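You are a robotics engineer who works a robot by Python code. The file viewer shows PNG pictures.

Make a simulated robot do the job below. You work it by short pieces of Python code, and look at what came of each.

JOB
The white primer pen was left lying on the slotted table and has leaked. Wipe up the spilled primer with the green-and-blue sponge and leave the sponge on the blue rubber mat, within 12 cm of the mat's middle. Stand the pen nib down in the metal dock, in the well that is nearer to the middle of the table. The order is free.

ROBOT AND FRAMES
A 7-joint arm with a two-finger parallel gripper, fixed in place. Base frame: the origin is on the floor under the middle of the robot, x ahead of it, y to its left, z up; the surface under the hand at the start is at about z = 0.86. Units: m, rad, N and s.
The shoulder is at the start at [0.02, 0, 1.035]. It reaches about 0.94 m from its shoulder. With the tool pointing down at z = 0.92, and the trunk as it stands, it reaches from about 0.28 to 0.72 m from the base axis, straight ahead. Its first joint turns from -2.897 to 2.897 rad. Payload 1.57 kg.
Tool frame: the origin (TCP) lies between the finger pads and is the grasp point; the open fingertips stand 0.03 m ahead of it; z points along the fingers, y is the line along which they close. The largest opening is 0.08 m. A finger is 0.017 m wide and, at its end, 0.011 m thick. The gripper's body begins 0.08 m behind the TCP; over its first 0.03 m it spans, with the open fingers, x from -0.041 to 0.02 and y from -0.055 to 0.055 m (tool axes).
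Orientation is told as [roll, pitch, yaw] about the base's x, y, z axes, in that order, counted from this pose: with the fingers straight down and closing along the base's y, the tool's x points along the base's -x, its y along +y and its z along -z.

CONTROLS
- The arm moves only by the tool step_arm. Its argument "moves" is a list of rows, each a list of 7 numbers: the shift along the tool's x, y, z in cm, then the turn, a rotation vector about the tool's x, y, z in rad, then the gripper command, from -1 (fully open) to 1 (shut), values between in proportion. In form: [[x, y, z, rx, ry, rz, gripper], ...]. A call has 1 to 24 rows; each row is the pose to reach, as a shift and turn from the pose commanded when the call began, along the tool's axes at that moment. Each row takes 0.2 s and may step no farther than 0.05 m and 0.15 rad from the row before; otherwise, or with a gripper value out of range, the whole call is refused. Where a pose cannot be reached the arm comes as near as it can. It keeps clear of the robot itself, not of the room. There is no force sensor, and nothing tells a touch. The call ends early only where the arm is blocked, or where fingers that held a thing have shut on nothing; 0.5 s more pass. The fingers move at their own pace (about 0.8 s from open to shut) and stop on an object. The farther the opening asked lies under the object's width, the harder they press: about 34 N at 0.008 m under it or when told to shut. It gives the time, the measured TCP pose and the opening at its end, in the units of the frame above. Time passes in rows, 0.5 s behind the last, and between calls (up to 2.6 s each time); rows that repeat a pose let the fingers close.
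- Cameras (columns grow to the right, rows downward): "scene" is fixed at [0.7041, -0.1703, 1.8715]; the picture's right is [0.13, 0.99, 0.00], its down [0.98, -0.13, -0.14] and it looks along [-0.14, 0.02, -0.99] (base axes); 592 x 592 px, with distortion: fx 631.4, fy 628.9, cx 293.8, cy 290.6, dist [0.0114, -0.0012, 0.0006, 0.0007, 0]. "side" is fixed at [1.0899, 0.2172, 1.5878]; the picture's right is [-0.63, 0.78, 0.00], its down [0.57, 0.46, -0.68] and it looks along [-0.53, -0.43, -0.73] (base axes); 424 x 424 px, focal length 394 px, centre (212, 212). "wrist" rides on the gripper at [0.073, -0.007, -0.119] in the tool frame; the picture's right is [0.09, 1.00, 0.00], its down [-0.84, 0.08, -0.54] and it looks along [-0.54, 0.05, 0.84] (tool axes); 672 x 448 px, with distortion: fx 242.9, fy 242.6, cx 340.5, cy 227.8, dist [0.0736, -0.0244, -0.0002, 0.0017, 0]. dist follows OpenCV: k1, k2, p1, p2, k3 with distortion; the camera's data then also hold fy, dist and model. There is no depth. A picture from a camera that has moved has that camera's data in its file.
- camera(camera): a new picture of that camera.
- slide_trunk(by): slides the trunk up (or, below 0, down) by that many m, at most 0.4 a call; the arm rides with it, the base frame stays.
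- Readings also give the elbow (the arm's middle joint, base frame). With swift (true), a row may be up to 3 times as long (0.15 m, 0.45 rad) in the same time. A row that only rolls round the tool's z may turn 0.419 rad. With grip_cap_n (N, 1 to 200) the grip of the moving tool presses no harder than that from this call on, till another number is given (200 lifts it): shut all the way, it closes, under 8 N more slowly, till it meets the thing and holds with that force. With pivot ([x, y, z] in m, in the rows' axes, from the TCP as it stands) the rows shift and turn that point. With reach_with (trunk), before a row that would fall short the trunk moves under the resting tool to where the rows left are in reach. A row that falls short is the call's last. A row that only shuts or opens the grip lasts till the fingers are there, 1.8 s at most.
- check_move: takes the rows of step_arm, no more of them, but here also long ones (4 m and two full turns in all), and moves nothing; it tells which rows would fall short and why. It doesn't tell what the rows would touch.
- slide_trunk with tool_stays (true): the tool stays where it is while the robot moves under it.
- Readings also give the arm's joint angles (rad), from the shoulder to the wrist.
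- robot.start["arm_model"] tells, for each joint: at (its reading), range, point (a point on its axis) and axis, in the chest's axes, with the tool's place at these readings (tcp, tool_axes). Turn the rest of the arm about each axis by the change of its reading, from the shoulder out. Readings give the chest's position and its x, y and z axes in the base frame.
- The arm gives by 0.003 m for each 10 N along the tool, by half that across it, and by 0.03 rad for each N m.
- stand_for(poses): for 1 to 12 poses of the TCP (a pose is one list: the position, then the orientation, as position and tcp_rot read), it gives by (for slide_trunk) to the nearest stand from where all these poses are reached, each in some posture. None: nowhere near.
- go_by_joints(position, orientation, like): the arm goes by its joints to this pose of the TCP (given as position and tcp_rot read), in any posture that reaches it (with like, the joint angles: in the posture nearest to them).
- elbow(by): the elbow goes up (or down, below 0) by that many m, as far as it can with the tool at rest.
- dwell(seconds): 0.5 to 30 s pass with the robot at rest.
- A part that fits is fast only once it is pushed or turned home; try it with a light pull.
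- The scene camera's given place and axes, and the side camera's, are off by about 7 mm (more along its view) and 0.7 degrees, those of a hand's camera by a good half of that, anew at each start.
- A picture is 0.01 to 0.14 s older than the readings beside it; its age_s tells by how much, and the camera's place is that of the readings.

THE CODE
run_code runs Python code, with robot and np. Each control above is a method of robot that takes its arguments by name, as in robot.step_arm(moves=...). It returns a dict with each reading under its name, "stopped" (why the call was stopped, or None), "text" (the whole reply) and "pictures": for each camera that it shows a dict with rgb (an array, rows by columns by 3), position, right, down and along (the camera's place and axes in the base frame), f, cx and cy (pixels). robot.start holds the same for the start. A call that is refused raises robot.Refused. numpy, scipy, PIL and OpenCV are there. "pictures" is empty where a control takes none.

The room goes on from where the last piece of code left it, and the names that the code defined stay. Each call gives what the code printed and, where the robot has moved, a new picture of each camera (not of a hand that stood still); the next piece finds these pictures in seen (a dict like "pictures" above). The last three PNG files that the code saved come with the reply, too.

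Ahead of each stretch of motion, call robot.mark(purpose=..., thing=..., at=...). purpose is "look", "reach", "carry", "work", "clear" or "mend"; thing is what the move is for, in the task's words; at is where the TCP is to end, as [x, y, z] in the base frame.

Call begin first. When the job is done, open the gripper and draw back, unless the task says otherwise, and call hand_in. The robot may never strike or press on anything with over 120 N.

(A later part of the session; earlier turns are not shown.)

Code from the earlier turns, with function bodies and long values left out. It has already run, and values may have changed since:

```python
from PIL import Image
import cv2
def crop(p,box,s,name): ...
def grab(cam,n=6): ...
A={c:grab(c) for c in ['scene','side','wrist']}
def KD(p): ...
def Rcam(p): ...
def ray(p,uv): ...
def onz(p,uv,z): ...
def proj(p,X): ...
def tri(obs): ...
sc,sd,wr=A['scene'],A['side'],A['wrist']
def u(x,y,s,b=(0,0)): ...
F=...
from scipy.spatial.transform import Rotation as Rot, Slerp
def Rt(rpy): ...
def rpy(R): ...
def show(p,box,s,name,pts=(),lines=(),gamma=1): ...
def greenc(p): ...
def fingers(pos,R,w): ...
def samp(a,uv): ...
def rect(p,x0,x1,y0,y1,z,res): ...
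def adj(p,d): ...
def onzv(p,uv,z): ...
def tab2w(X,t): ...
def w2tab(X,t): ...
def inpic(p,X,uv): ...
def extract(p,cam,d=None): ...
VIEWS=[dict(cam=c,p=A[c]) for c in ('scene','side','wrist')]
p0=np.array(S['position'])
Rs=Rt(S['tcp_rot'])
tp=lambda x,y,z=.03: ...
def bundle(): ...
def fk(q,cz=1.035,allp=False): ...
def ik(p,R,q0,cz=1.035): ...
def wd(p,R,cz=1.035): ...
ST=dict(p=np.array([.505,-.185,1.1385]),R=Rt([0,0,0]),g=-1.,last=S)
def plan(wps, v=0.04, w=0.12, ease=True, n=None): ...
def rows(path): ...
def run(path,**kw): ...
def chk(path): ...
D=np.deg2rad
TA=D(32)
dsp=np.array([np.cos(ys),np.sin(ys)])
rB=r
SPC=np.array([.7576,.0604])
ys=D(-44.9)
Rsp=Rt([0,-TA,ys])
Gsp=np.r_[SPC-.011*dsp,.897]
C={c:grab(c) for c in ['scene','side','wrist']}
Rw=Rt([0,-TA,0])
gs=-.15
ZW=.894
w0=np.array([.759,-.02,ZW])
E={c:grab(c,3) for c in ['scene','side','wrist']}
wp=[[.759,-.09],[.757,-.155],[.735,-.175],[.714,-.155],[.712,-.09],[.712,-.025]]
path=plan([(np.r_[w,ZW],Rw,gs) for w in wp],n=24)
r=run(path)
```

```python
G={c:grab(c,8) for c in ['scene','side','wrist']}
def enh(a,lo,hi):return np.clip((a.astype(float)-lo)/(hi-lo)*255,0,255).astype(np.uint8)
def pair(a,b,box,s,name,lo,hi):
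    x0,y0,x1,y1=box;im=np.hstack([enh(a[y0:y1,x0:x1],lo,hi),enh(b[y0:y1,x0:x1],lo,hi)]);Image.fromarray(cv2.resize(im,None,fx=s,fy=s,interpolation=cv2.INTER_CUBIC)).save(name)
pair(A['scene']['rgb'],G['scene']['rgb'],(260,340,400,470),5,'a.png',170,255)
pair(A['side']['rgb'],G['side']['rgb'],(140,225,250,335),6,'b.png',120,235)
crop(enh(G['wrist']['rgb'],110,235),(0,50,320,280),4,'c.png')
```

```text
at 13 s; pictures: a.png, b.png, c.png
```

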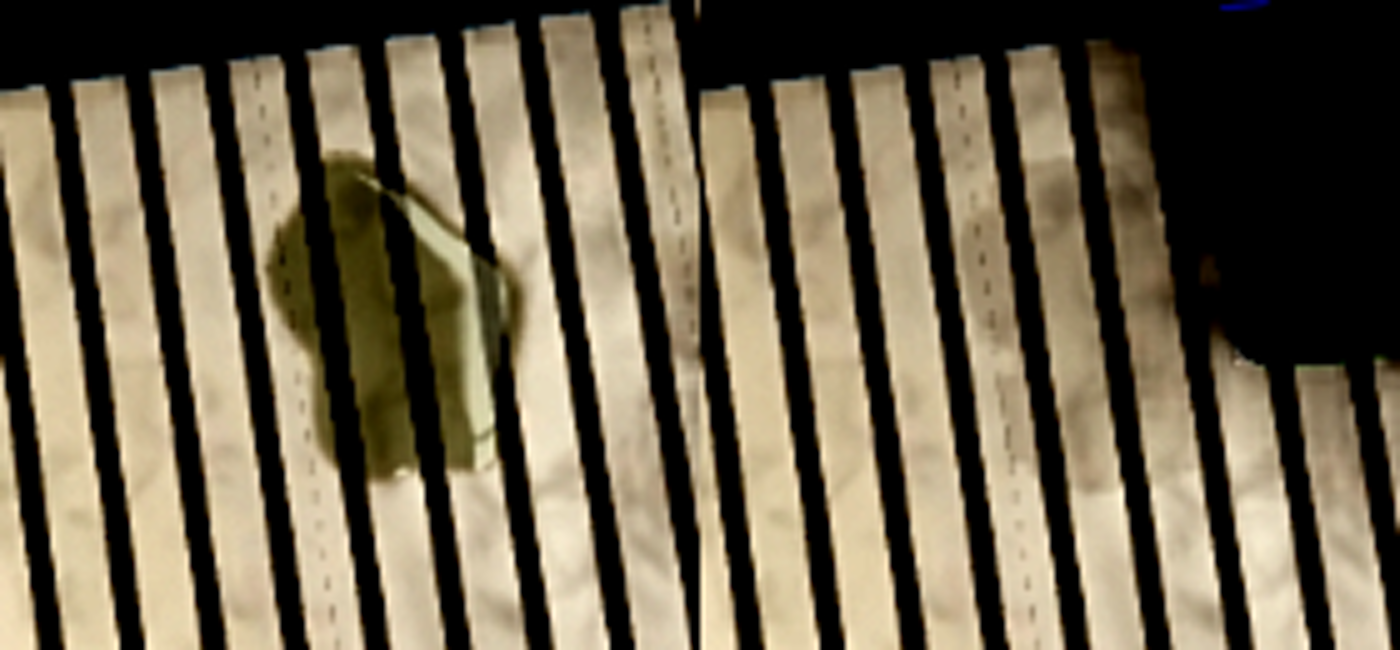

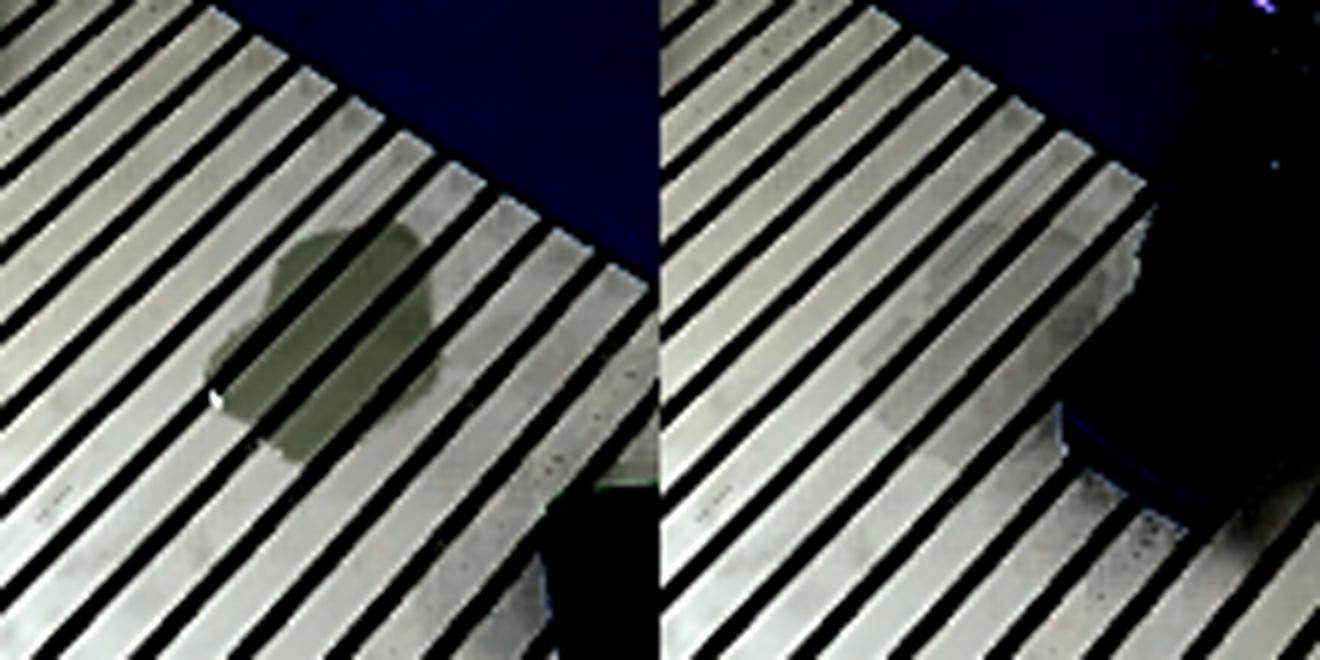

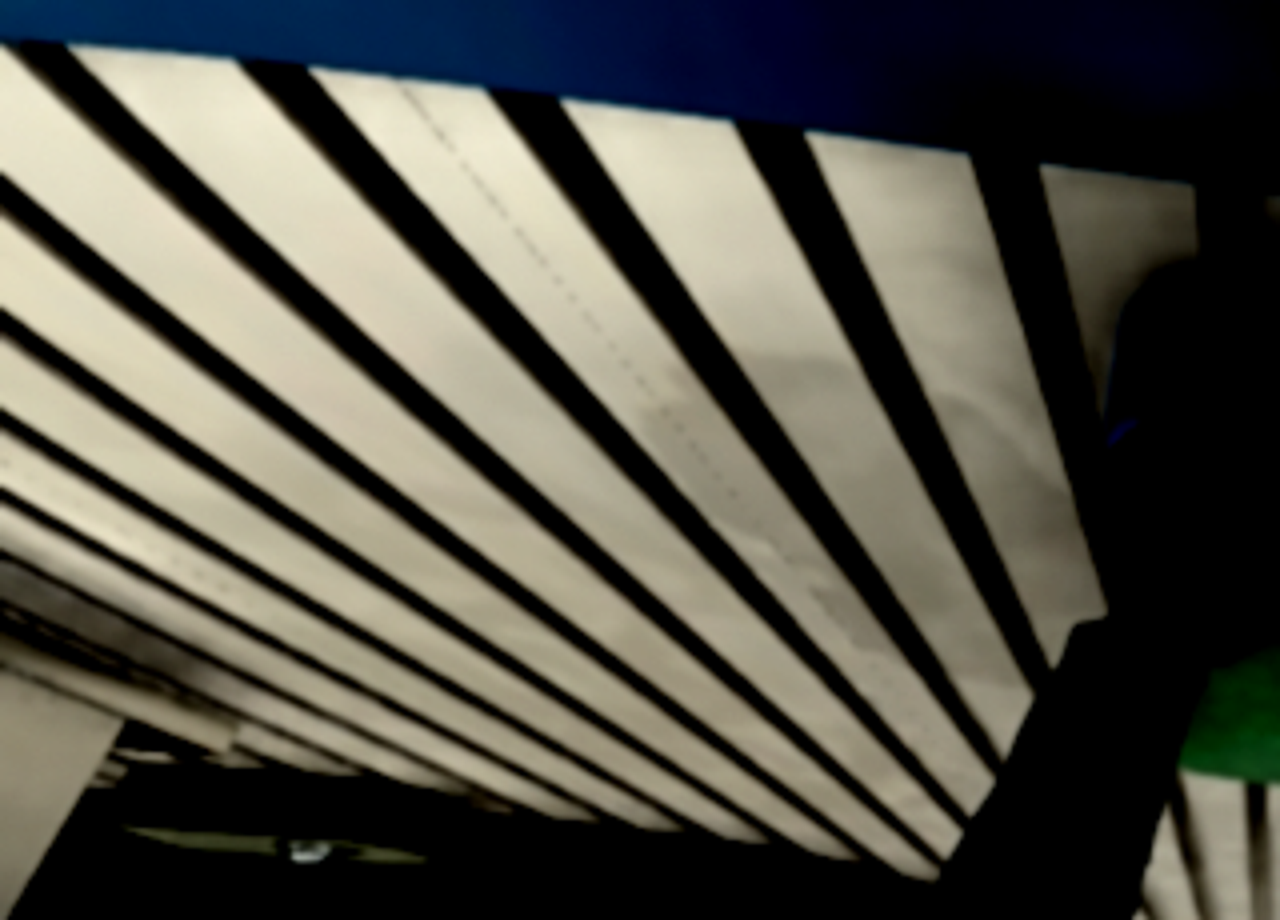

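```python
wp=[[.733,-.045],[.737,-.10],[.735,-.185]]
path=plan([(np.r_[w,.893],Rw,gs) for w in wp],n=14)
robot.mark(purpose='work',thing='spilled primer',at=[.735,-.185,.893])
r=run(path)
H={c:grab(c,8) for c in ['scene','side','wrist']}
pair(G['scene']['rgb'],H['scene']['rgb'],(280,340,420,470),5,'a.png',170,255)
pair(G['side']['rgb'],H['side']['rgb'],(150,225,260,335),6,'b.png',120,235)
crop(enh(H['wrist']['rgb'],110,235),(352,30,672,280),4,'c.png')
```

```text
t: 16.1
position: [0.734, -0.184, 0.8953]
tcp_rot: [0.001, -0.563, 0.004]
gripper_width: 0.047
joint angles: [0.478, 0.916, 0.318, 1.213, -0.131, 0.503, -0.257]
elbow: [0.2994, -0.1282, 1.2272]
joints allow a turn about the tool's z of: [3.84, -3.316]
trunk travel left (down, up): [-0.05, 0.065]
chest position: [-0.0, -0.0002, 1.035]
chest axes: [[1.0, 0.0, 0.0003], [0.0, 1.0, 0.0], [-0.0003, 0.0, 1.0]]
cmd [ 0.735 -0.185  0.893] [ 0.    -0.559  0.   ] err [-0.001   0.001   0.0023]
at 16 s; pictures: scene, wrist, side, a.png, b.png, c.png
```

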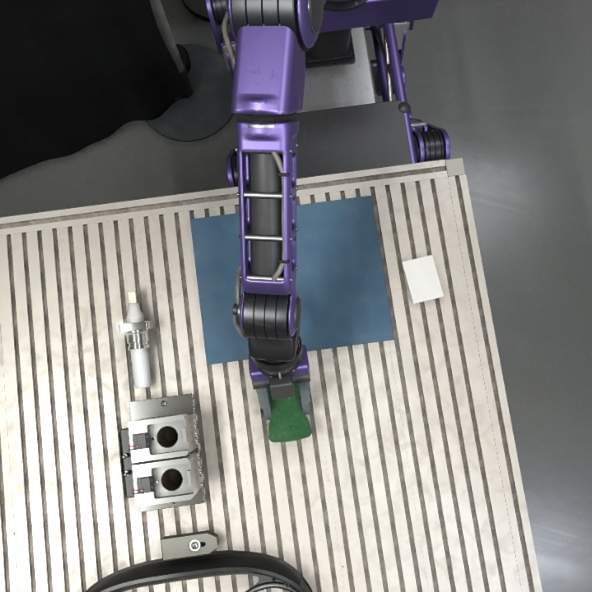

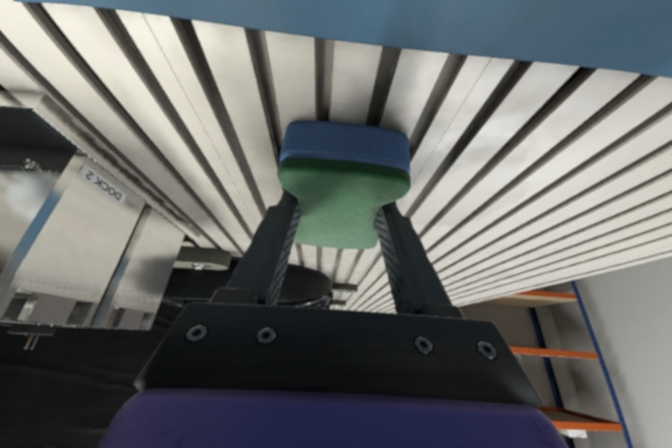

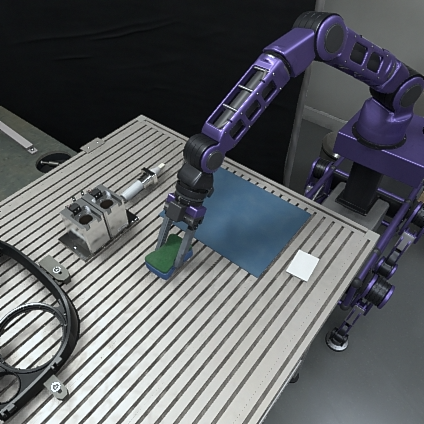

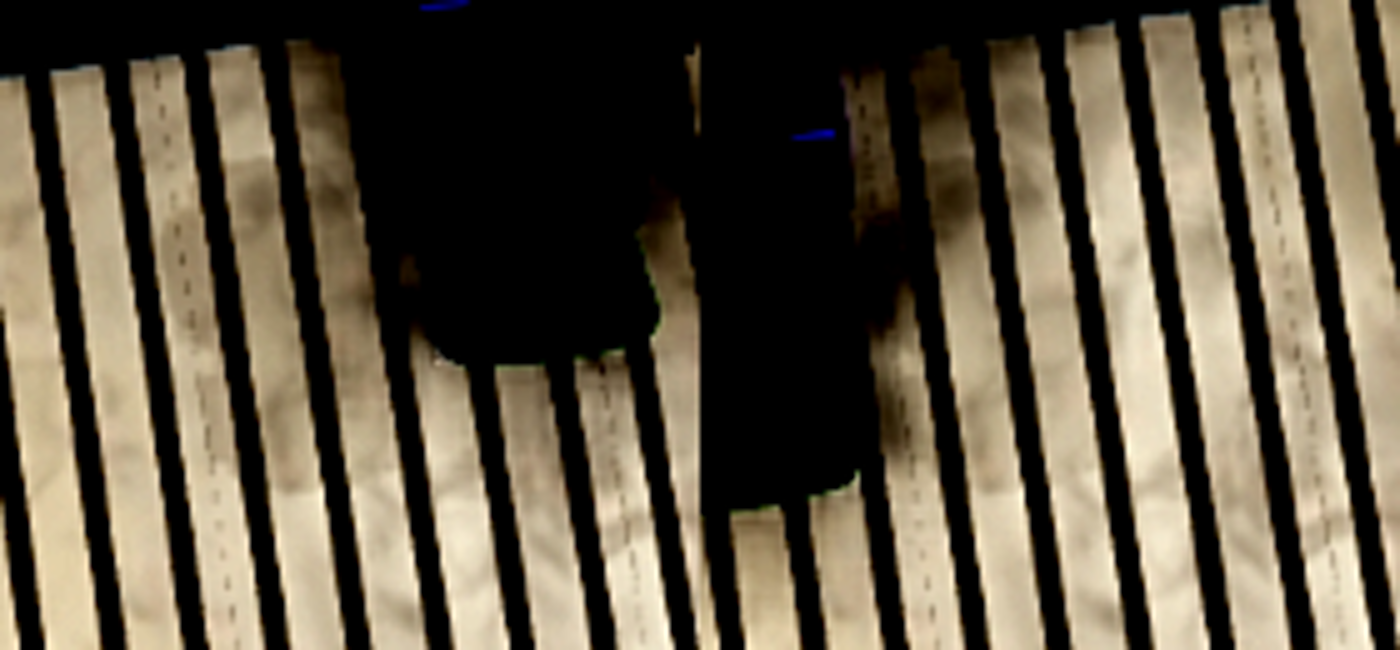

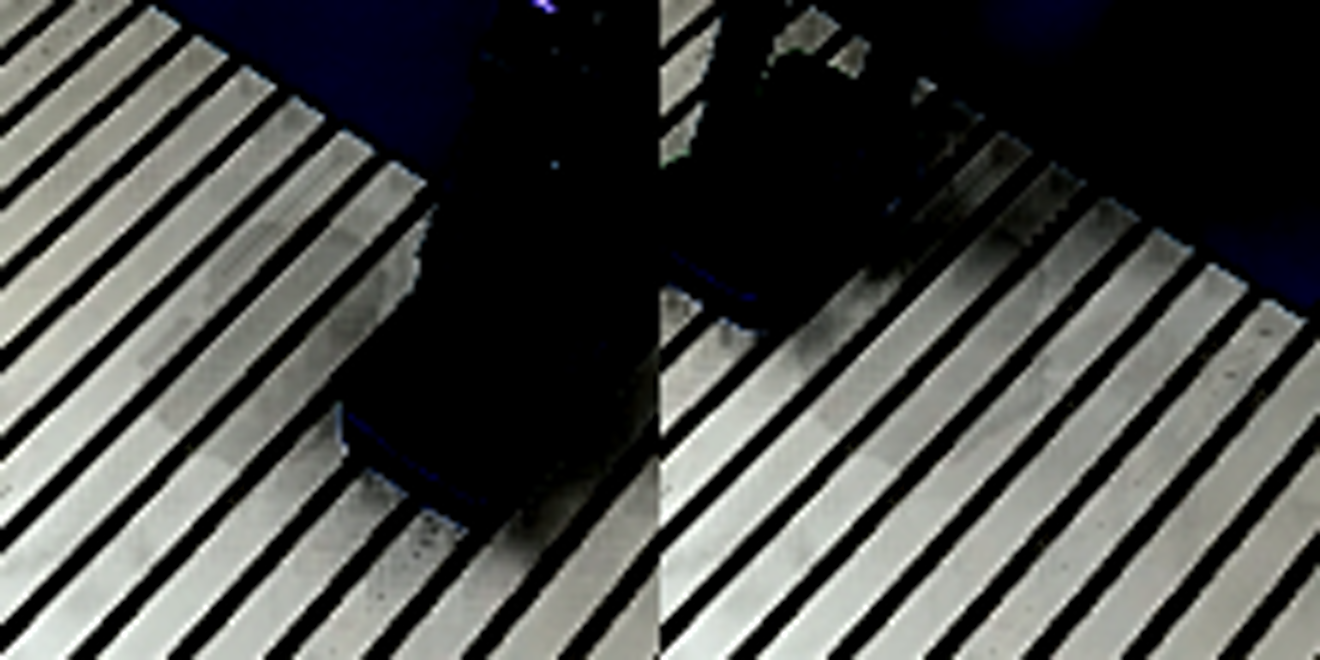

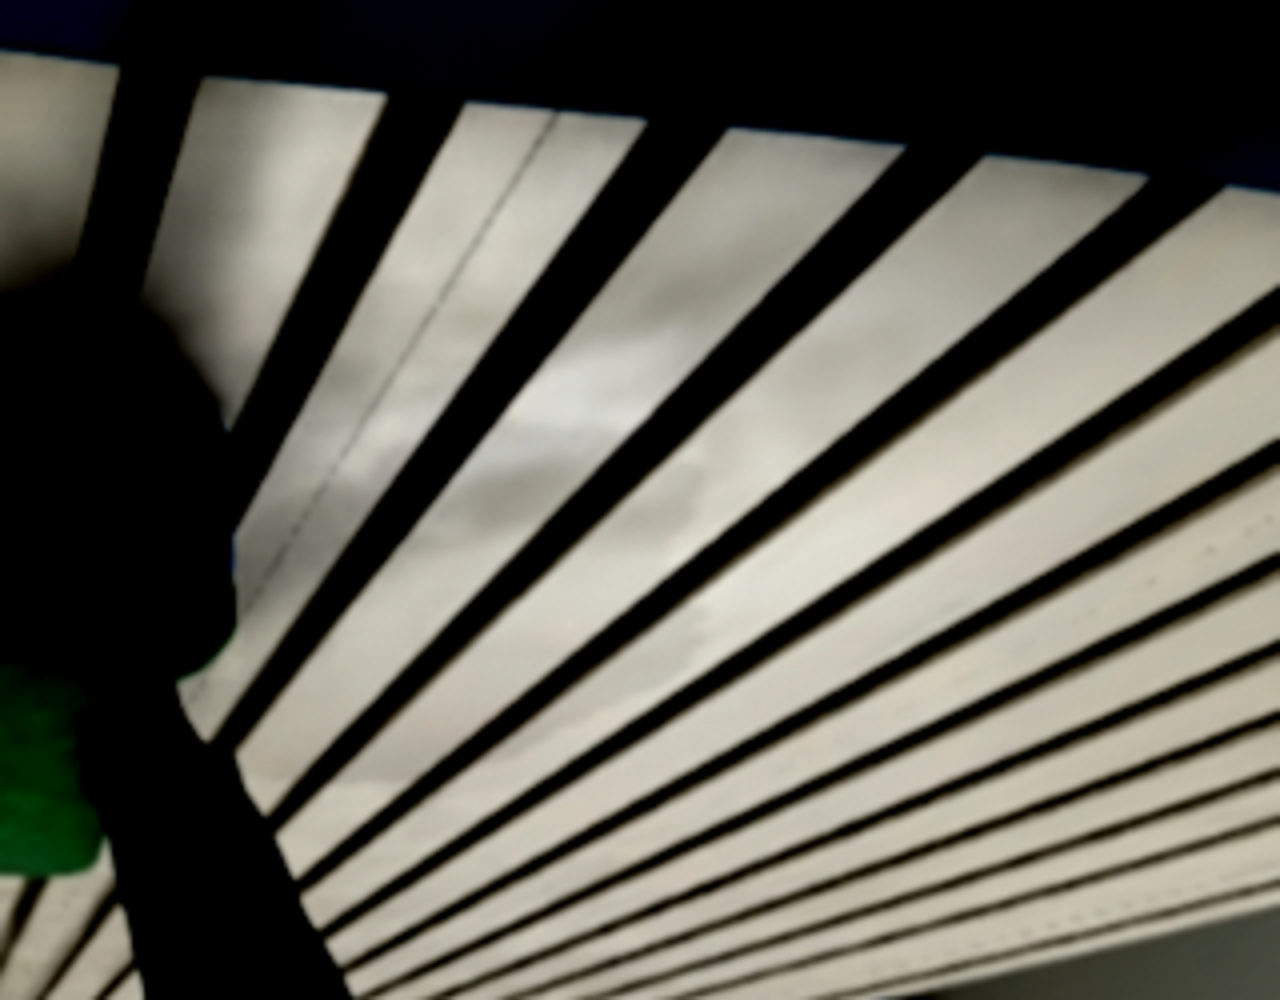

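```python
VIEWS+= [dict(cam='wrist',p=X['wrist']) for X in (E,G,H)]
pB=np.array(rB['position']);RB=Rt(rB['tcp_rot'])
bundle();bundle()
qs,qd=VIEWS[0]['q'],VIEWS[1]['q'];QW=[V['q'] for V in VIEWS[2:]]
for k in ('nib','butt','well1','well2'):
    ob=[(p,x) for p,x in zip((qs,qd,QW[0]),F[k]) if x];X,rr=tri(ob);print(k,X.round(4),rr)
def virt(p,target,size,n=900,up=(0,0,1)):
    # re-render a picture as an upright pinhole view aimed at target; size = field width at target (m)
    o=np.array(p['position']);al=np.array(target)-o;d=np.linalg.norm(al);al/=d
    ri=np.cross(al,up);ri/=np.linalg.norm(ri);dn=np.cross(al,ri);f=n*d/size
    U,V=np.meshgrid(np.arange(n),np.arange(n));X=o+al+((U.ravel()-n/2)/f)[:,None]*ri+((V.ravel()-n/2)/f)[:,None]*dn
    uv=proj(p,X).astype(np.float32)
    im=cv2.remap(p['rgb'],uv[:,0].reshape(n,n),uv[:,1].reshape(n,n),cv2.INTER_CUBIC)
    return dict(rgb=im,position=o,right=ri,down=dn,along=al,f=f,cx=n/2,cy=n/2)
v1=virt(QW[1],[.61,-.4,.88],.18);v2=virt(QW[2],[.64,-.4,.88],.18);v3=virt(QW[2],[.79,-.35,.92],.2)
for v,n in zip((v1,v2,v3),'abc'):Image.fromarray(v['rgb']).save(n+'.png')
```

```text
[(457, 0.06), (432, 0.05), (354, 0.08), (132, 0.09), (86, 0.16), (86, 0.11), (118, 0.09), (112, 0.08)] [[0.4, 0.1], [-0.3, 0.1], [-0.1, -0.1], [-0.3, -0.1], [2.2, 0.2], [-0.7, -0.0], [2.1, 1.4], [-1.1, -0.1]]
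scene [ 0.00555  0.00073  0.00612  0.00265 -0.00083  0.00636]
side [-0.00073 -0.00102 -0.00359 -0.00512  0.00328  0.00512]
wrist [ 0.00141  0.00416 -0.00259  0.00019  0.00375 -0.00041]
tab [ 0.86008 -0.00308 -0.24613  0.02497  0.42004  0.66034 -0.29918  0.00028  0.00185]
sig tab [0.0005 0.0013 0.0004 0.     0.0006 0.0004 0.0005 0.0004 0.0002]
[(458, 0.06), (432, 0.05), (355, 0.08), (134, 0.09), (100, 0.17), (83, 0.1), (115, 0.1), (111, 0.08)] [[0.4, 0.1], [-0.3, 0.1], [-0.1, -0.1], [-0.3, -0.1], [2.2, 0.2], [-0.7, -0.0], [2.1, 1.4], [-1.1, -0.1]]
scene [ 0.00559  0.0007   0.00621  0.00263 -0.00087  0.00622]
side [-0.00064 -0.00101 -0.00352 -0.0051   0.00319  0.00503]
wrist [ 0.00143  0.00416 -0.00258  0.00016  0.00372 -0.00049]
tab [ 0.86012 -0.00294 -0.24611  0.02496  0.42006  0.66033 -0.29915  0.00027  0.00184]
sig tab [0.0005 0.0013 0.0004 0.     0.0006 0.0004 0.0005 0.0004 0.0002]
nib [ 0.5308 -0.3991  0.8876] [0.0003, 0.0002, 0.0005]
butt [ 0.6817 -0.3967  0.8797] [0.002, 0.0027, 0.0019]
well1 [ 0.7567 -0.3565  0.9428] [0.0, 0.0]
well2 [ 0.8166 -0.3565  0.9431] [0.0003, 0.0003]
at 16 s; pictures: a.png, b.png, c.png
```

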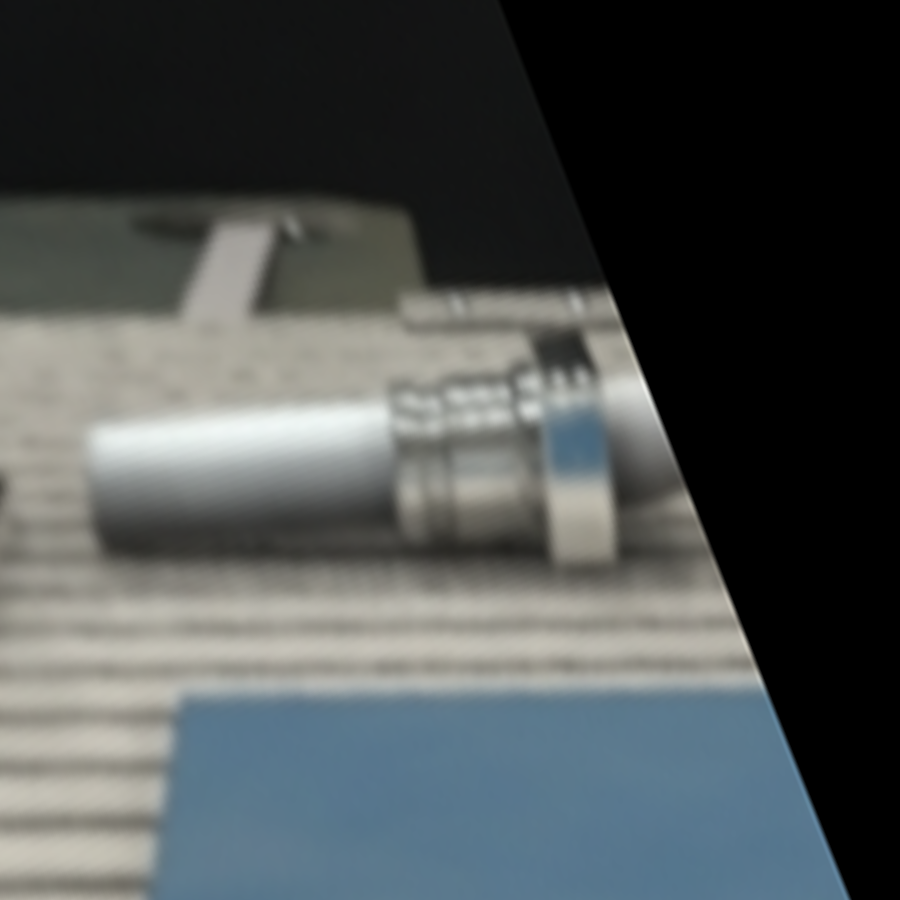

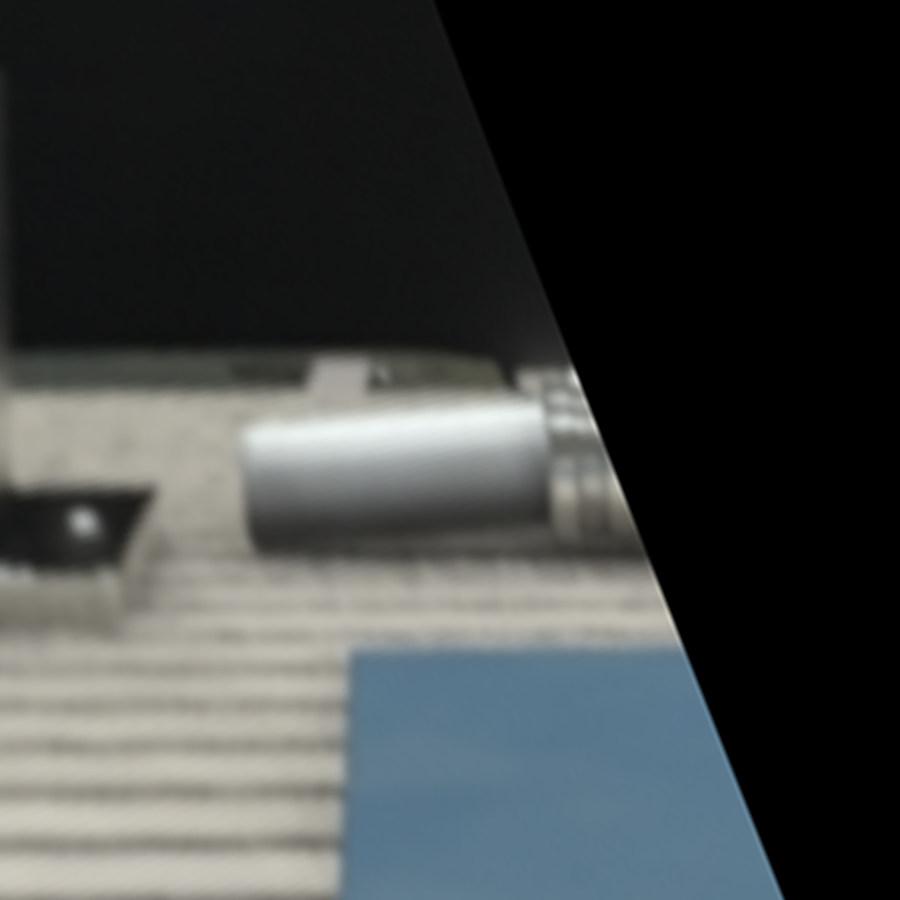

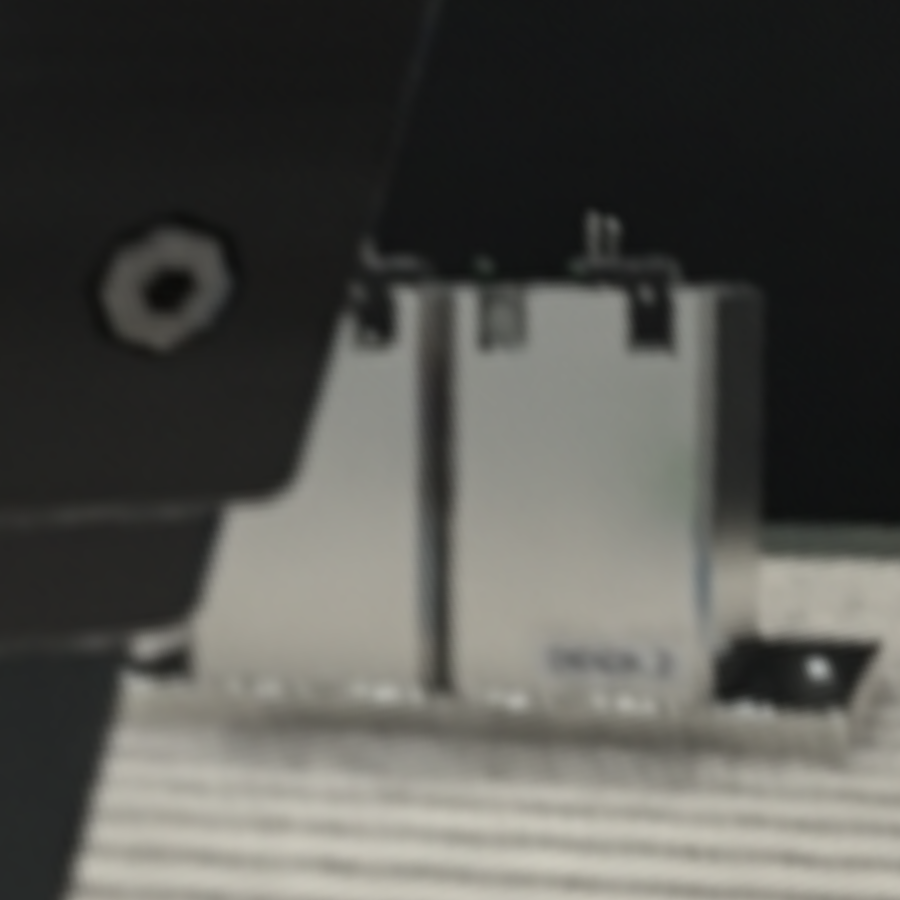

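```python
def box(c,R,h):
    s=np.array([[a,b,d] for a in(-1,1) for b in(-1,1) for d in(-1,1)]);V=np.array(c)+(s*np.array(h))@R.T
    return [V[[i,j]] for i in range(8) for j in range(i) if abs(s[i]-s[j]).sum()==2]
def circ(c,R,r):
    t=np.linspace(0,2*np.pi,33);return np.array(c)+np.c_[r*np.cos(t),r*np.sin(t),0*t]@R.T
# pen frame: origin at the collar's nib-side face, z toward the butt
def penlines(o,R,hw=.0205):
    z=R[:,2];L=box(o+.006*z,R,(hw,hw,.006))+box(o-.0385*z,R,(.003,.006,.0085))
    for s,rr in ((.042,.016),(.105,.0133),(-.03,.0075),(-.004,.0133)):L.append(circ(o+s*z,R,rr))
    return L
def penR(tilt,yaw):
    z=np.array([np.cos(tilt)*np.cos(yaw),np.cos(tilt)*np.sin(yaw),-np.sin(tilt)]);y=np.array([-np.sin(yaw),np.cos(yaw),0]);return np.c_[np.cross(y,z),y,z]
PO=np.array([.5775,-.399,.8813]);PR=penR(D(4.4),D(0.3))
L=penlines(PO,PR)
ims=[]
for p in (qs,qd,QW[0],QW[1]):
    v=virt(p,[.605,-.4,.88],.18,n=650,up=(0,0,1) if p is not qs and p is not QW[0] else (0,-1,0));show(v,(0,125,650,525),1,'t.png',lines=L);ims.append(np.array(Image.open('t.png')))
Image.fromarray(np.vstack([np.hstack(ims[:2]),np.hstack(ims[2:])])).save('a.png')
Rc=Rcam(wr).T
show(qd,(235,5,285,55),16,'b.png',lines=box(np.array(wr['position'])-.016*Rc[:,2],Rc,(.021,.021,.012)),pts=[wr['position']],gamma=.5)
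WC=np.array([.8166,-.3565,.943]);I3=np.eye(3)
def docklines(WC):
    L=[]
    for dx in (0,-.06):
        c=WC+[dx,0,0];L+=[circ(c,I3,.015)]+box(c+[0,0,.007],I3,(.022,.022,.007))+box(c+[0,-.013,-.031],I3,(.0295,.04,.045))
    return L
ims=[]
for p in (qs,qd,QW[2],QW[5]):
    v=virt(p,[.79,-.36,.93],.17,n=650,up=(0,0,1) if p is not qs else (0,-1,0));show(v,(0,50,650,600),1,'t.png',lines=docklines(WC));ims.append(np.array(Image.open('t.png')))
Image.fromarray(np.vstack([np.hstack(ims[:2]),np.hstack(ims[2:])])).save('c.png')
import os;os.remove('t.png')
```

```text
at 16 s; pictures: a.png, b.png, c.png
```

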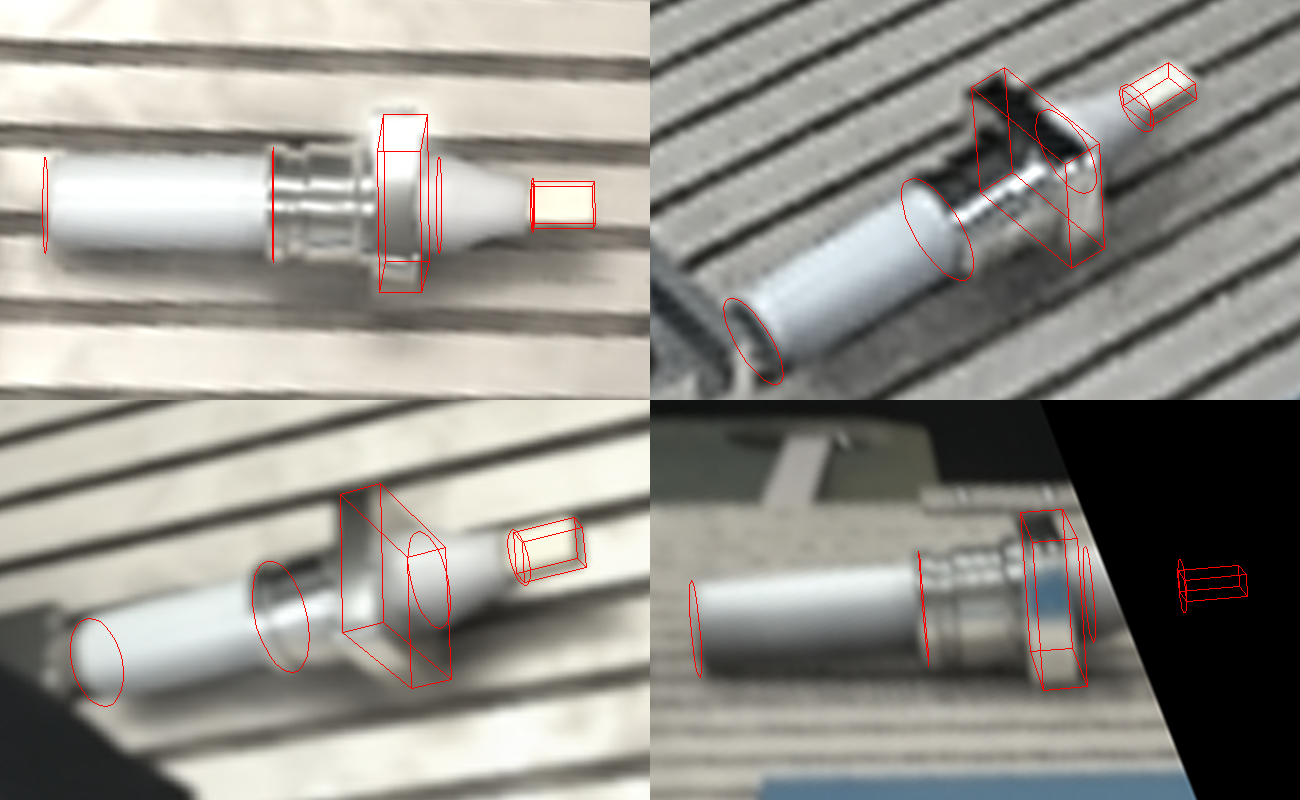

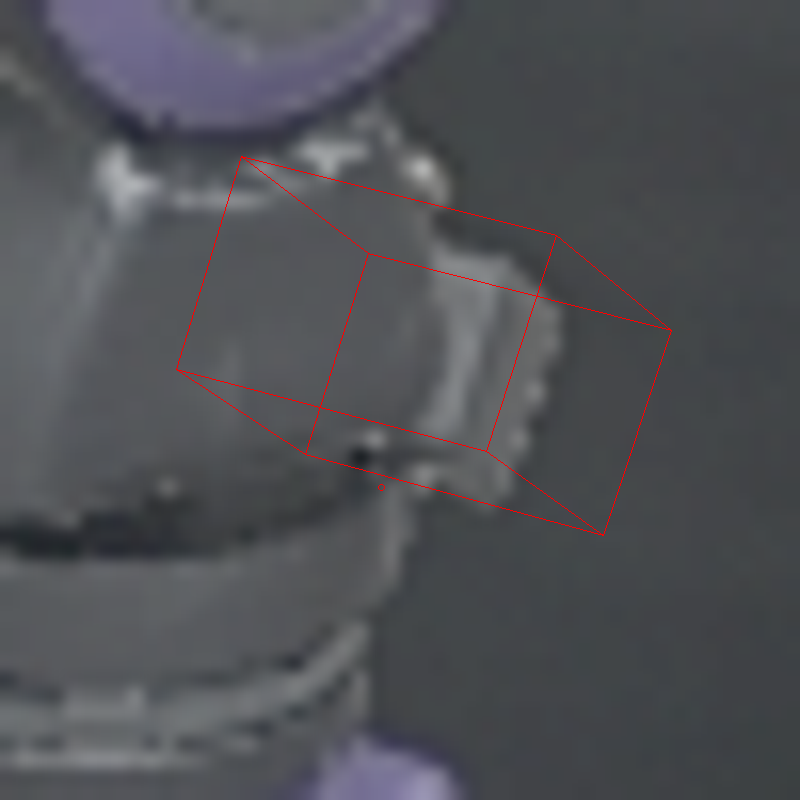

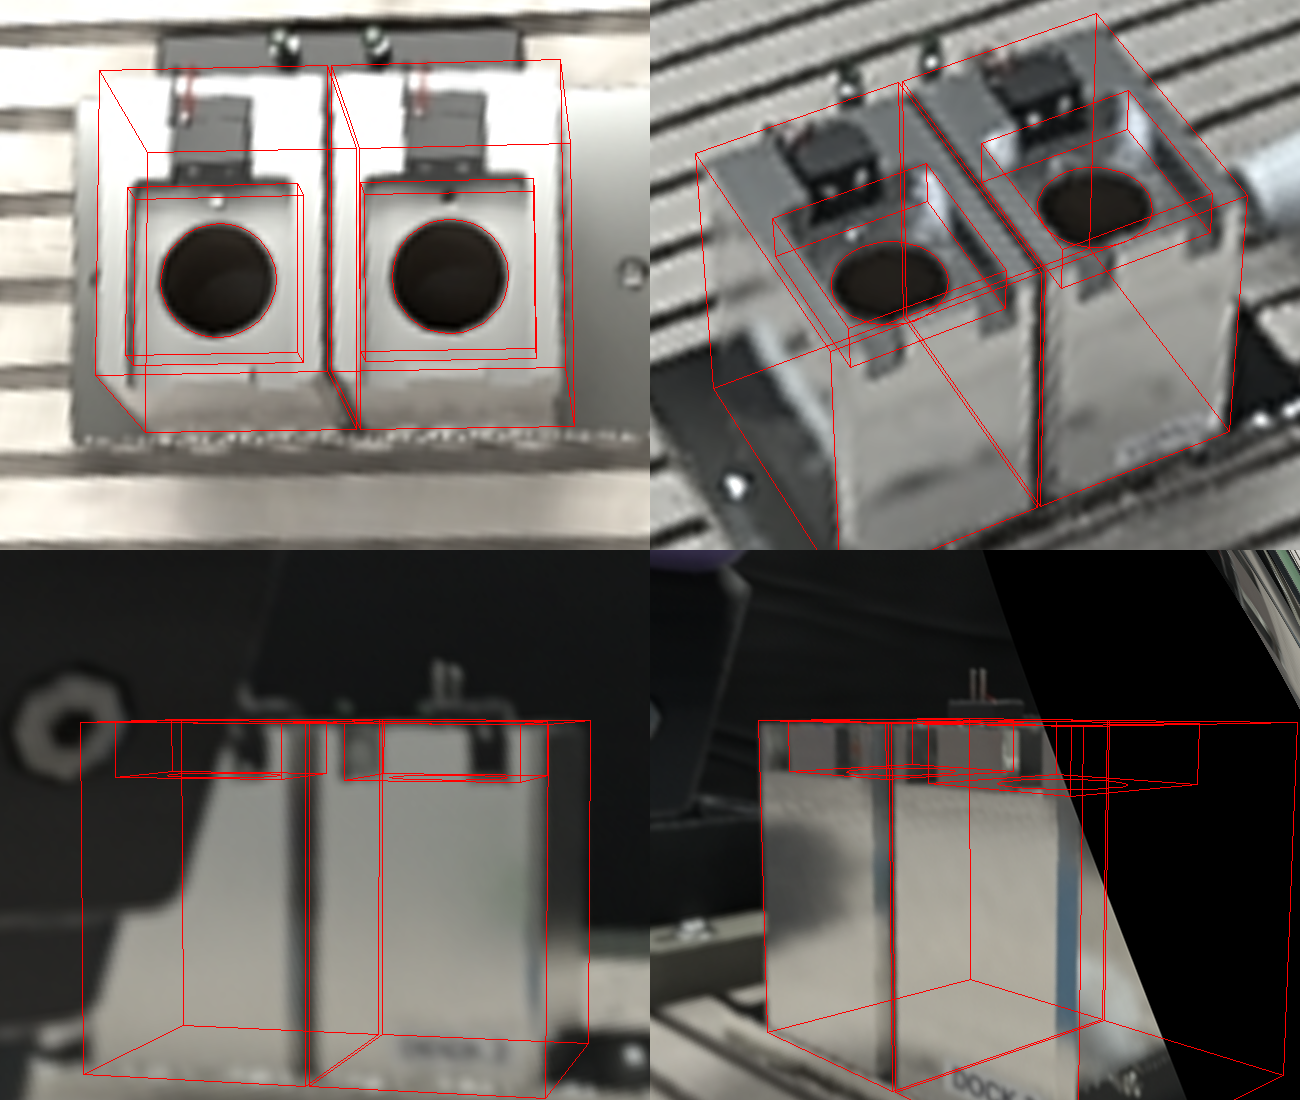

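```python
PO=np.array([.578,-.3992,.8808]);PR=penR(D(4.3),D(0.0))
camT=Rs.T@(QW[0]['position']-p0);camR=Rs.T@Rcam(QW[0]).T;print(camT)
def grid(c,R,h,n=5):
    s=np.linspace(-1,1,n);return np.array(c)+(np.array(np.meshgrid(s,s,s)).reshape(3,-1).T*h)@R.T
CAMP=grid(camT-.014*camR[:,2],camR,(.018,.018,.017));BODY=grid([-.0105,0,-.09],I3,(.0305,.06,.025))
def sdbox(X,lo,hi):
    d=np.maximum(np.array(lo)-X,X-np.array(hi));return (np.linalg.norm(np.maximum(d,0),axis=1)+np.minimum(d.max(1),0)).min()
def clear(X):return [round(float(v),3) for v in (sdbox(X,(.727,-.42,.86),(.847,-.329,.962)),sdbox(X,(.70,-.428,.86),(.872,-.324,.871)),X[:,2].min()-.862)]
def grasp(s,a,b,e):
    # a: lean toward the butt measured from square to the pen; b: roll about the pen
    Rp=np.c_[[0,0,-1.],[0,1,0],[1,0,0]]
    Rp=Rot.from_rotvec([0,0,-b]).as_matrix()@Rp@Rot.from_rotvec([0,-a,0]).as_matrix()
    pp=np.array([0,0,s])-(.03-e)*Rp[:,2];return pp,Rp
print(PR.round(2))
for s in (.028,.054,.06):
  for b,e in ((0,.013),(10,.010),(15,.008)):
    for a in (0,5,10,15):
        pp,Rp=grasp(s,D(a),D(b),e);pg,Rg=PO+PR@pp,PR@Rp;pi,Ri=WC+pp,Rp
        print(s,b,a,'rpy',np.rad2deg(rpy(Rg)).round(0),'reach',round(wd(pg,Rg),3),round(wd(pg,Rg,1.09),3),round(wd(pi,Ri),3),'cam',clear(pi+CAMP@Ri.T),'body',clear(pi+BODY@Ri.T)[0])
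# find the true reach limit
for x in (.57,.58,.59,.60,.61):
    p=np.array([x,-.399,.895]);R=Rt([0,0,0])
    print(round(wd(p,R),3),robot.check_move(moves=rows([(np.array([.55,-.3,.98]),Rt([0,-.2,0]),0),(p,R,0)]))['text'])
```

```text
[ 0.07237598 -0.00596895 -0.12377761]
[[-0.07 -0.    1.  ]
 [ 0.    1.    0.  ]
 [-1.    0.   -0.07]]
0.028 0 0 rpy [0. 4. 0.] reach 0.729 0.725 0.662 cam [0.039, 0.017, 0.003] body -0.008
0.028 0 5 rpy [ 0. -1.  0.] reach 0.712 0.707 0.666 cam [0.031, 0.004, -0.01] body -0.01
0.028 0 10 rpy [ 0. -6.  0.] reach 0.694 0.69 0.671 cam [0.022, -0.005, -0.023] body -0.012
0.028 0 15 rpy [  0. -11.   0.] reach 0.677 0.673 0.678 cam [0.013, -0.003, -0.034] body -0.016
0.028 10 0 rpy [-10.   4.  -0.] reach 0.706 0.702 0.641 cam [0.039, 0.017, 0.003] body -0.006
0.028 10 5 rpy [-10.  -1.   1.] reach 0.688 0.684 0.644 cam [0.03, 0.003, -0.01] body -0.008
0.028 10 10 rpy [-10.  -6.   2.] reach 0.671 0.666 0.65 cam [0.021, -0.003, -0.023] body -0.011
0.028 10 15 rpy [-10. -10.   3.] reach 0.653 0.649 0.658 cam [0.014, -0.002, -0.035] body -0.014
0.028 15 0 rpy [-15.   4.   0.] reach 0.695 0.691 0.633 cam [0.04, 0.018, 0.003] body -0.005
0.028 15 5 rpy [-15.  -1.   1.] reach 0.677 0.673 0.637 cam [0.032, 0.005, -0.011] body -0.006
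0.028 15 10 rpy [-15.  -5.   3.] reach 0.659 0.654 0.643 cam [0.023, -0.002, -0.023] body -0.006
0.028 15 15 rpy [-15. -10.   4.] reach 0.641 0.637 0.651 cam [0.015, -0.0, -0.035] body -0.007
0.054 0 0 rpy [0. 4. 0.] reach 0.75 0.746 0.66 cam [0.039, 0.039, 0.029] body 0.015
0.054 0 5 rpy [ 0. -1.  0.] reach 0.733 0.729 0.663 cam [0.031, 0.024, 0.016] body 0.007
0.054 0 10 rpy [ 0. -6.  0.] reach 0.715 0.711 0.667 cam [0.022, 0.009, 0.003] body -0.0
0.054 0 15 rpy [  0. -11.   0.] reach 0.698 0.694 0.674 cam [0.012, -0.004, -0.008] body -0.006
0.054 10 0 rpy [-10.   4.  -0.] reach 0.729 0.724 0.639 cam [0.039, 0.039, 0.029] body 0.015
0.054 10 5 rpy [-10.  -1.   1.] reach 0.71 0.706 0.642 cam [0.03, 0.024, 0.016] body 0.008
0.054 10 10 rpy [-10.  -6.   2.] reach 0.692 0.688 0.646 cam [0.021, 0.009, 0.003] body 0.001
0.054 10 15 rpy [-10. -10.   3.] reach 0.674 0.67 0.654 cam [0.011, -0.003, -0.009] body -0.006
0.054 15 0 rpy [-15.   4.   0.] reach 0.718 0.714 0.631 cam [0.04, 0.04, 0.029] body 0.015
0.054 15 5 rpy [-15.  -1.   1.] reach 0.699 0.695 0.634 cam [0.032, 0.025, 0.015] body 0.007
0.054 15 10 rpy [-15.  -5.   3.] reach 0.681 0.677 0.639 cam [0.023, 0.01, 0.003] body 0.0
0.054 15 15 rpy [-15. -10.   4.] reach 0.663 0.659 0.646 cam [0.013, -0.001, -0.009] body -0.007
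0.06 0 0 rpy [0. 4. 0.] reach 0.755 0.751 0.66 cam [0.039, 0.044, 0.035] body 0.021
0.06 0 5 rpy [ 0. -1.  0.] reach 0.738 0.734 0.662 cam [0.031, 0.029, 0.022] body 0.013
0.06 0 10 rpy [ 0. -6.  0.] reach 0.72 0.716 0.667 cam [0.022, 0.014, 0.009] body 0.005
0.06 0 15 rpy [  0. -11.   0.] reach 0.703 0.699 0.673 cam [0.012, 0.002, -0.002] body -0.003
0.06 10 0 rpy [-10.   4.  -0.] reach 0.734 0.73 0.639 cam [0.039, 0.044, 0.035] body 0.021
0.06 10 5 rpy [-10.  -1.   1.] reach 0.715 0.711 0.641 cam [0.03, 0.028, 0.022] body 0.013
0.06 10 10 rpy [-10.  -6.   2.] reach 0.697 0.693 0.646 cam [0.021, 0.013, 0.009] body 0.005
0.06 10 15 rpy [-10. -10.   3.] reach 0.679 0.675 0.653 cam [0.011, 0.001, -0.003] body -0.002
0.06 15 0 rpy [-15.   4.   0.] reach 0.723 0.719 0.631 cam [0.04, 0.045, 0.035] body 0.021
0.06 15 5 rpy [-15.  -1.   1.] reach 0.704 0.7 0.633 cam [0.032, 0.03, 0.021] body 0.013
0.06 15 10 rpy [-15.  -5.   3.] reach 0.686 0.682 0.638 cam [0.023, 0.014, 0.009] body 0.004
0.06 15 15 rpy [-15. -10.   4.] reach 0.668 0.664 0.645 cam [0.013, 0.001, -0.003] body -0.002
0.685 every row is in reach
0.693 every row is in reach
0.701 every row is in reach
0.709 every row is in reach
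0.717 would fall short: row 2 (row 2: the arm is stretched; short by 0.003 m and 0.0 rad; the last pose is in reach with the trunk moved by 0.05 m; with reach_with the robot looks for a place from which the rows are in reach)
at 16 s; pictures: scene, wrist, side
```

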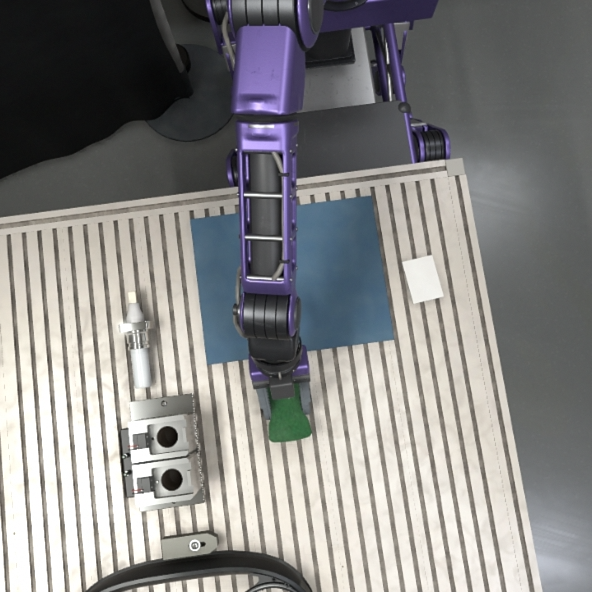

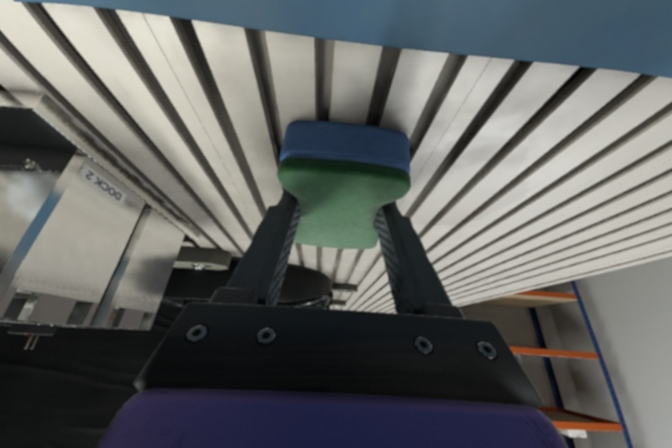

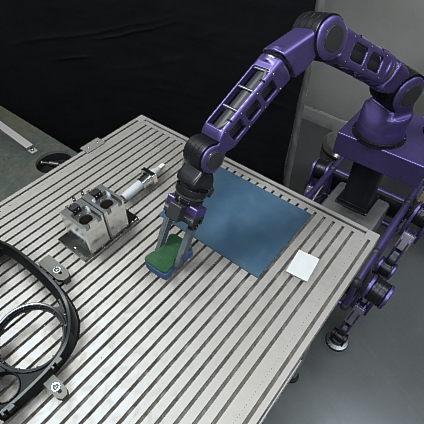

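```python
q=np.array(ST['last']['joint angles'])
for yaw in (0,-15,-40,-60):
  qq=q.copy()
  for f in np.linspace(0,1,5)[1:]:
    p=np.array([.735,-.185,.9])*(1-f)+f*np.array([.535,-.15,.9]);qq,e=ik(p,Rt([0,-TA,D(yaw)*f]),qq);print(yaw,p.round(3),qq.round(2))
pp,Rp=grasp(.056,D(5.5),D(14),.007);pg,Rg=PO+PR@pp,PR@Rp
print(pg,rpy(Rg),wd(pg,Rg),wd(pg-.04*Rg[:,2],Rg),ik(pg,Rg,q))
print(WC+pp,rpy(Rp),ik(WC+pp,Rp,np.array([.45,1,0,1,0,-.6,0])))
seq=[(np.array([.72,-.18,.93]),Rw,0),(np.array([.55,-.15,.93]),Rw,0),(np.array([.55,-.15,.899]),Rw,0),(np.array([.55,-.15,.97]),Rt([0,-.4,0]),0),(pg-.05*Rg[:,2],Rg,0),(pg,Rg,0),(pg-.05*Rg[:,2],Rg,0),(WC+pp+[-.05,0,.1],Rp,0),(WC+pp+[0,0,.08],Rp,0),(WC+pp,Rp,0)]
print(robot.check_move(moves=rows(seq)))
```

```text
0 [ 0.685 -0.176  0.9  ] [ 0.53  0.78  0.33  1.46 -0.12  0.4  -0.26]
0 [ 0.635 -0.167  0.9  ] [ 0.59  0.67  0.36  1.69 -0.11  0.29 -0.27]
0 [ 0.585 -0.159  0.9  ] [ 0.67  0.56  0.41  1.88 -0.09  0.21 -0.29]
0 [ 0.535 -0.15   0.9  ] [ 0.77  0.47  0.48  2.06 -0.08  0.13 -0.32]
-15 [ 0.685 -0.176  0.9  ] [ 0.47  0.76  0.27  1.47 -0.11  0.38 -0.17]
-15 [ 0.635 -0.167  0.9  ] [ 0.45  0.64  0.21  1.7  -0.1   0.26 -0.1 ]
-15 [ 0.585 -0.159  0.9  ] [ 0.41  0.52  0.14  1.9  -0.08  0.17 -0.04]
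-15 [ 0.535 -0.15   0.9  ] [ 0.33  0.42  0.05  2.08 -0.06  0.08  0.02]
-40 [ 0.685 -0.176  0.9  ] [ 0.38  0.75  0.15  1.48 -0.11  0.36 -0.03]
-40 [ 0.635 -0.167  0.9  ] [ 0.2   0.63 -0.06  1.7  -0.09  0.26  0.19]
-40 [ 0.585 -0.159  0.9  ] [-0.04  0.55 -0.32  1.89 -0.07  0.2   0.4 ]
-40 [ 0.535 -0.15   0.9  ] [-0.32  0.51 -0.59  2.04 -0.05  0.18  0.6 ]
-60 [ 0.685 -0.176  0.9  ] [ 0.3   0.74  0.06  1.49 -0.1   0.36  0.08]
-60 [ 0.635 -0.167  0.9  ] [ 0.02  0.65 -0.26  1.69 -0.08  0.29  0.41]
-60 [ 0.585 -0.159  0.9  ] [-0.27  0.63 -0.56  1.83 -0.07  0.31  0.73]
-60 [ 0.535 -0.15   0.9  ] [-0.52  0.64 -0.78  1.94 -0.04  0.38  1.  ]
[ 0.6333097  -0.39366141  0.89891801] [-0.24368508 -0.01810439  0.02319307] 0.701279644969238 0.701505447581719 (array([ 0.5390177 ,  1.17024881,  0.10624572,  0.57700166, -0.31345905,  1.26842667, -0.45059284]), np.float64(0.00011636725043707869))
[ 0.79438594 -0.35096141  0.99679555] [ 3.14159265 -1.47480322  2.89724656] (array([ 0.51379353,  1.09585969,  0.04501408,  1.15649443, -0.35346716, -0.80184062,  0.23427143]), np.float64(2.1361287911097396e-05))
{'stopped': None, 'text': 'every row is in reach', 'every row is in reach': '', 'pictures': {}}
at 16 s; pictures: scene, wrist, side
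```

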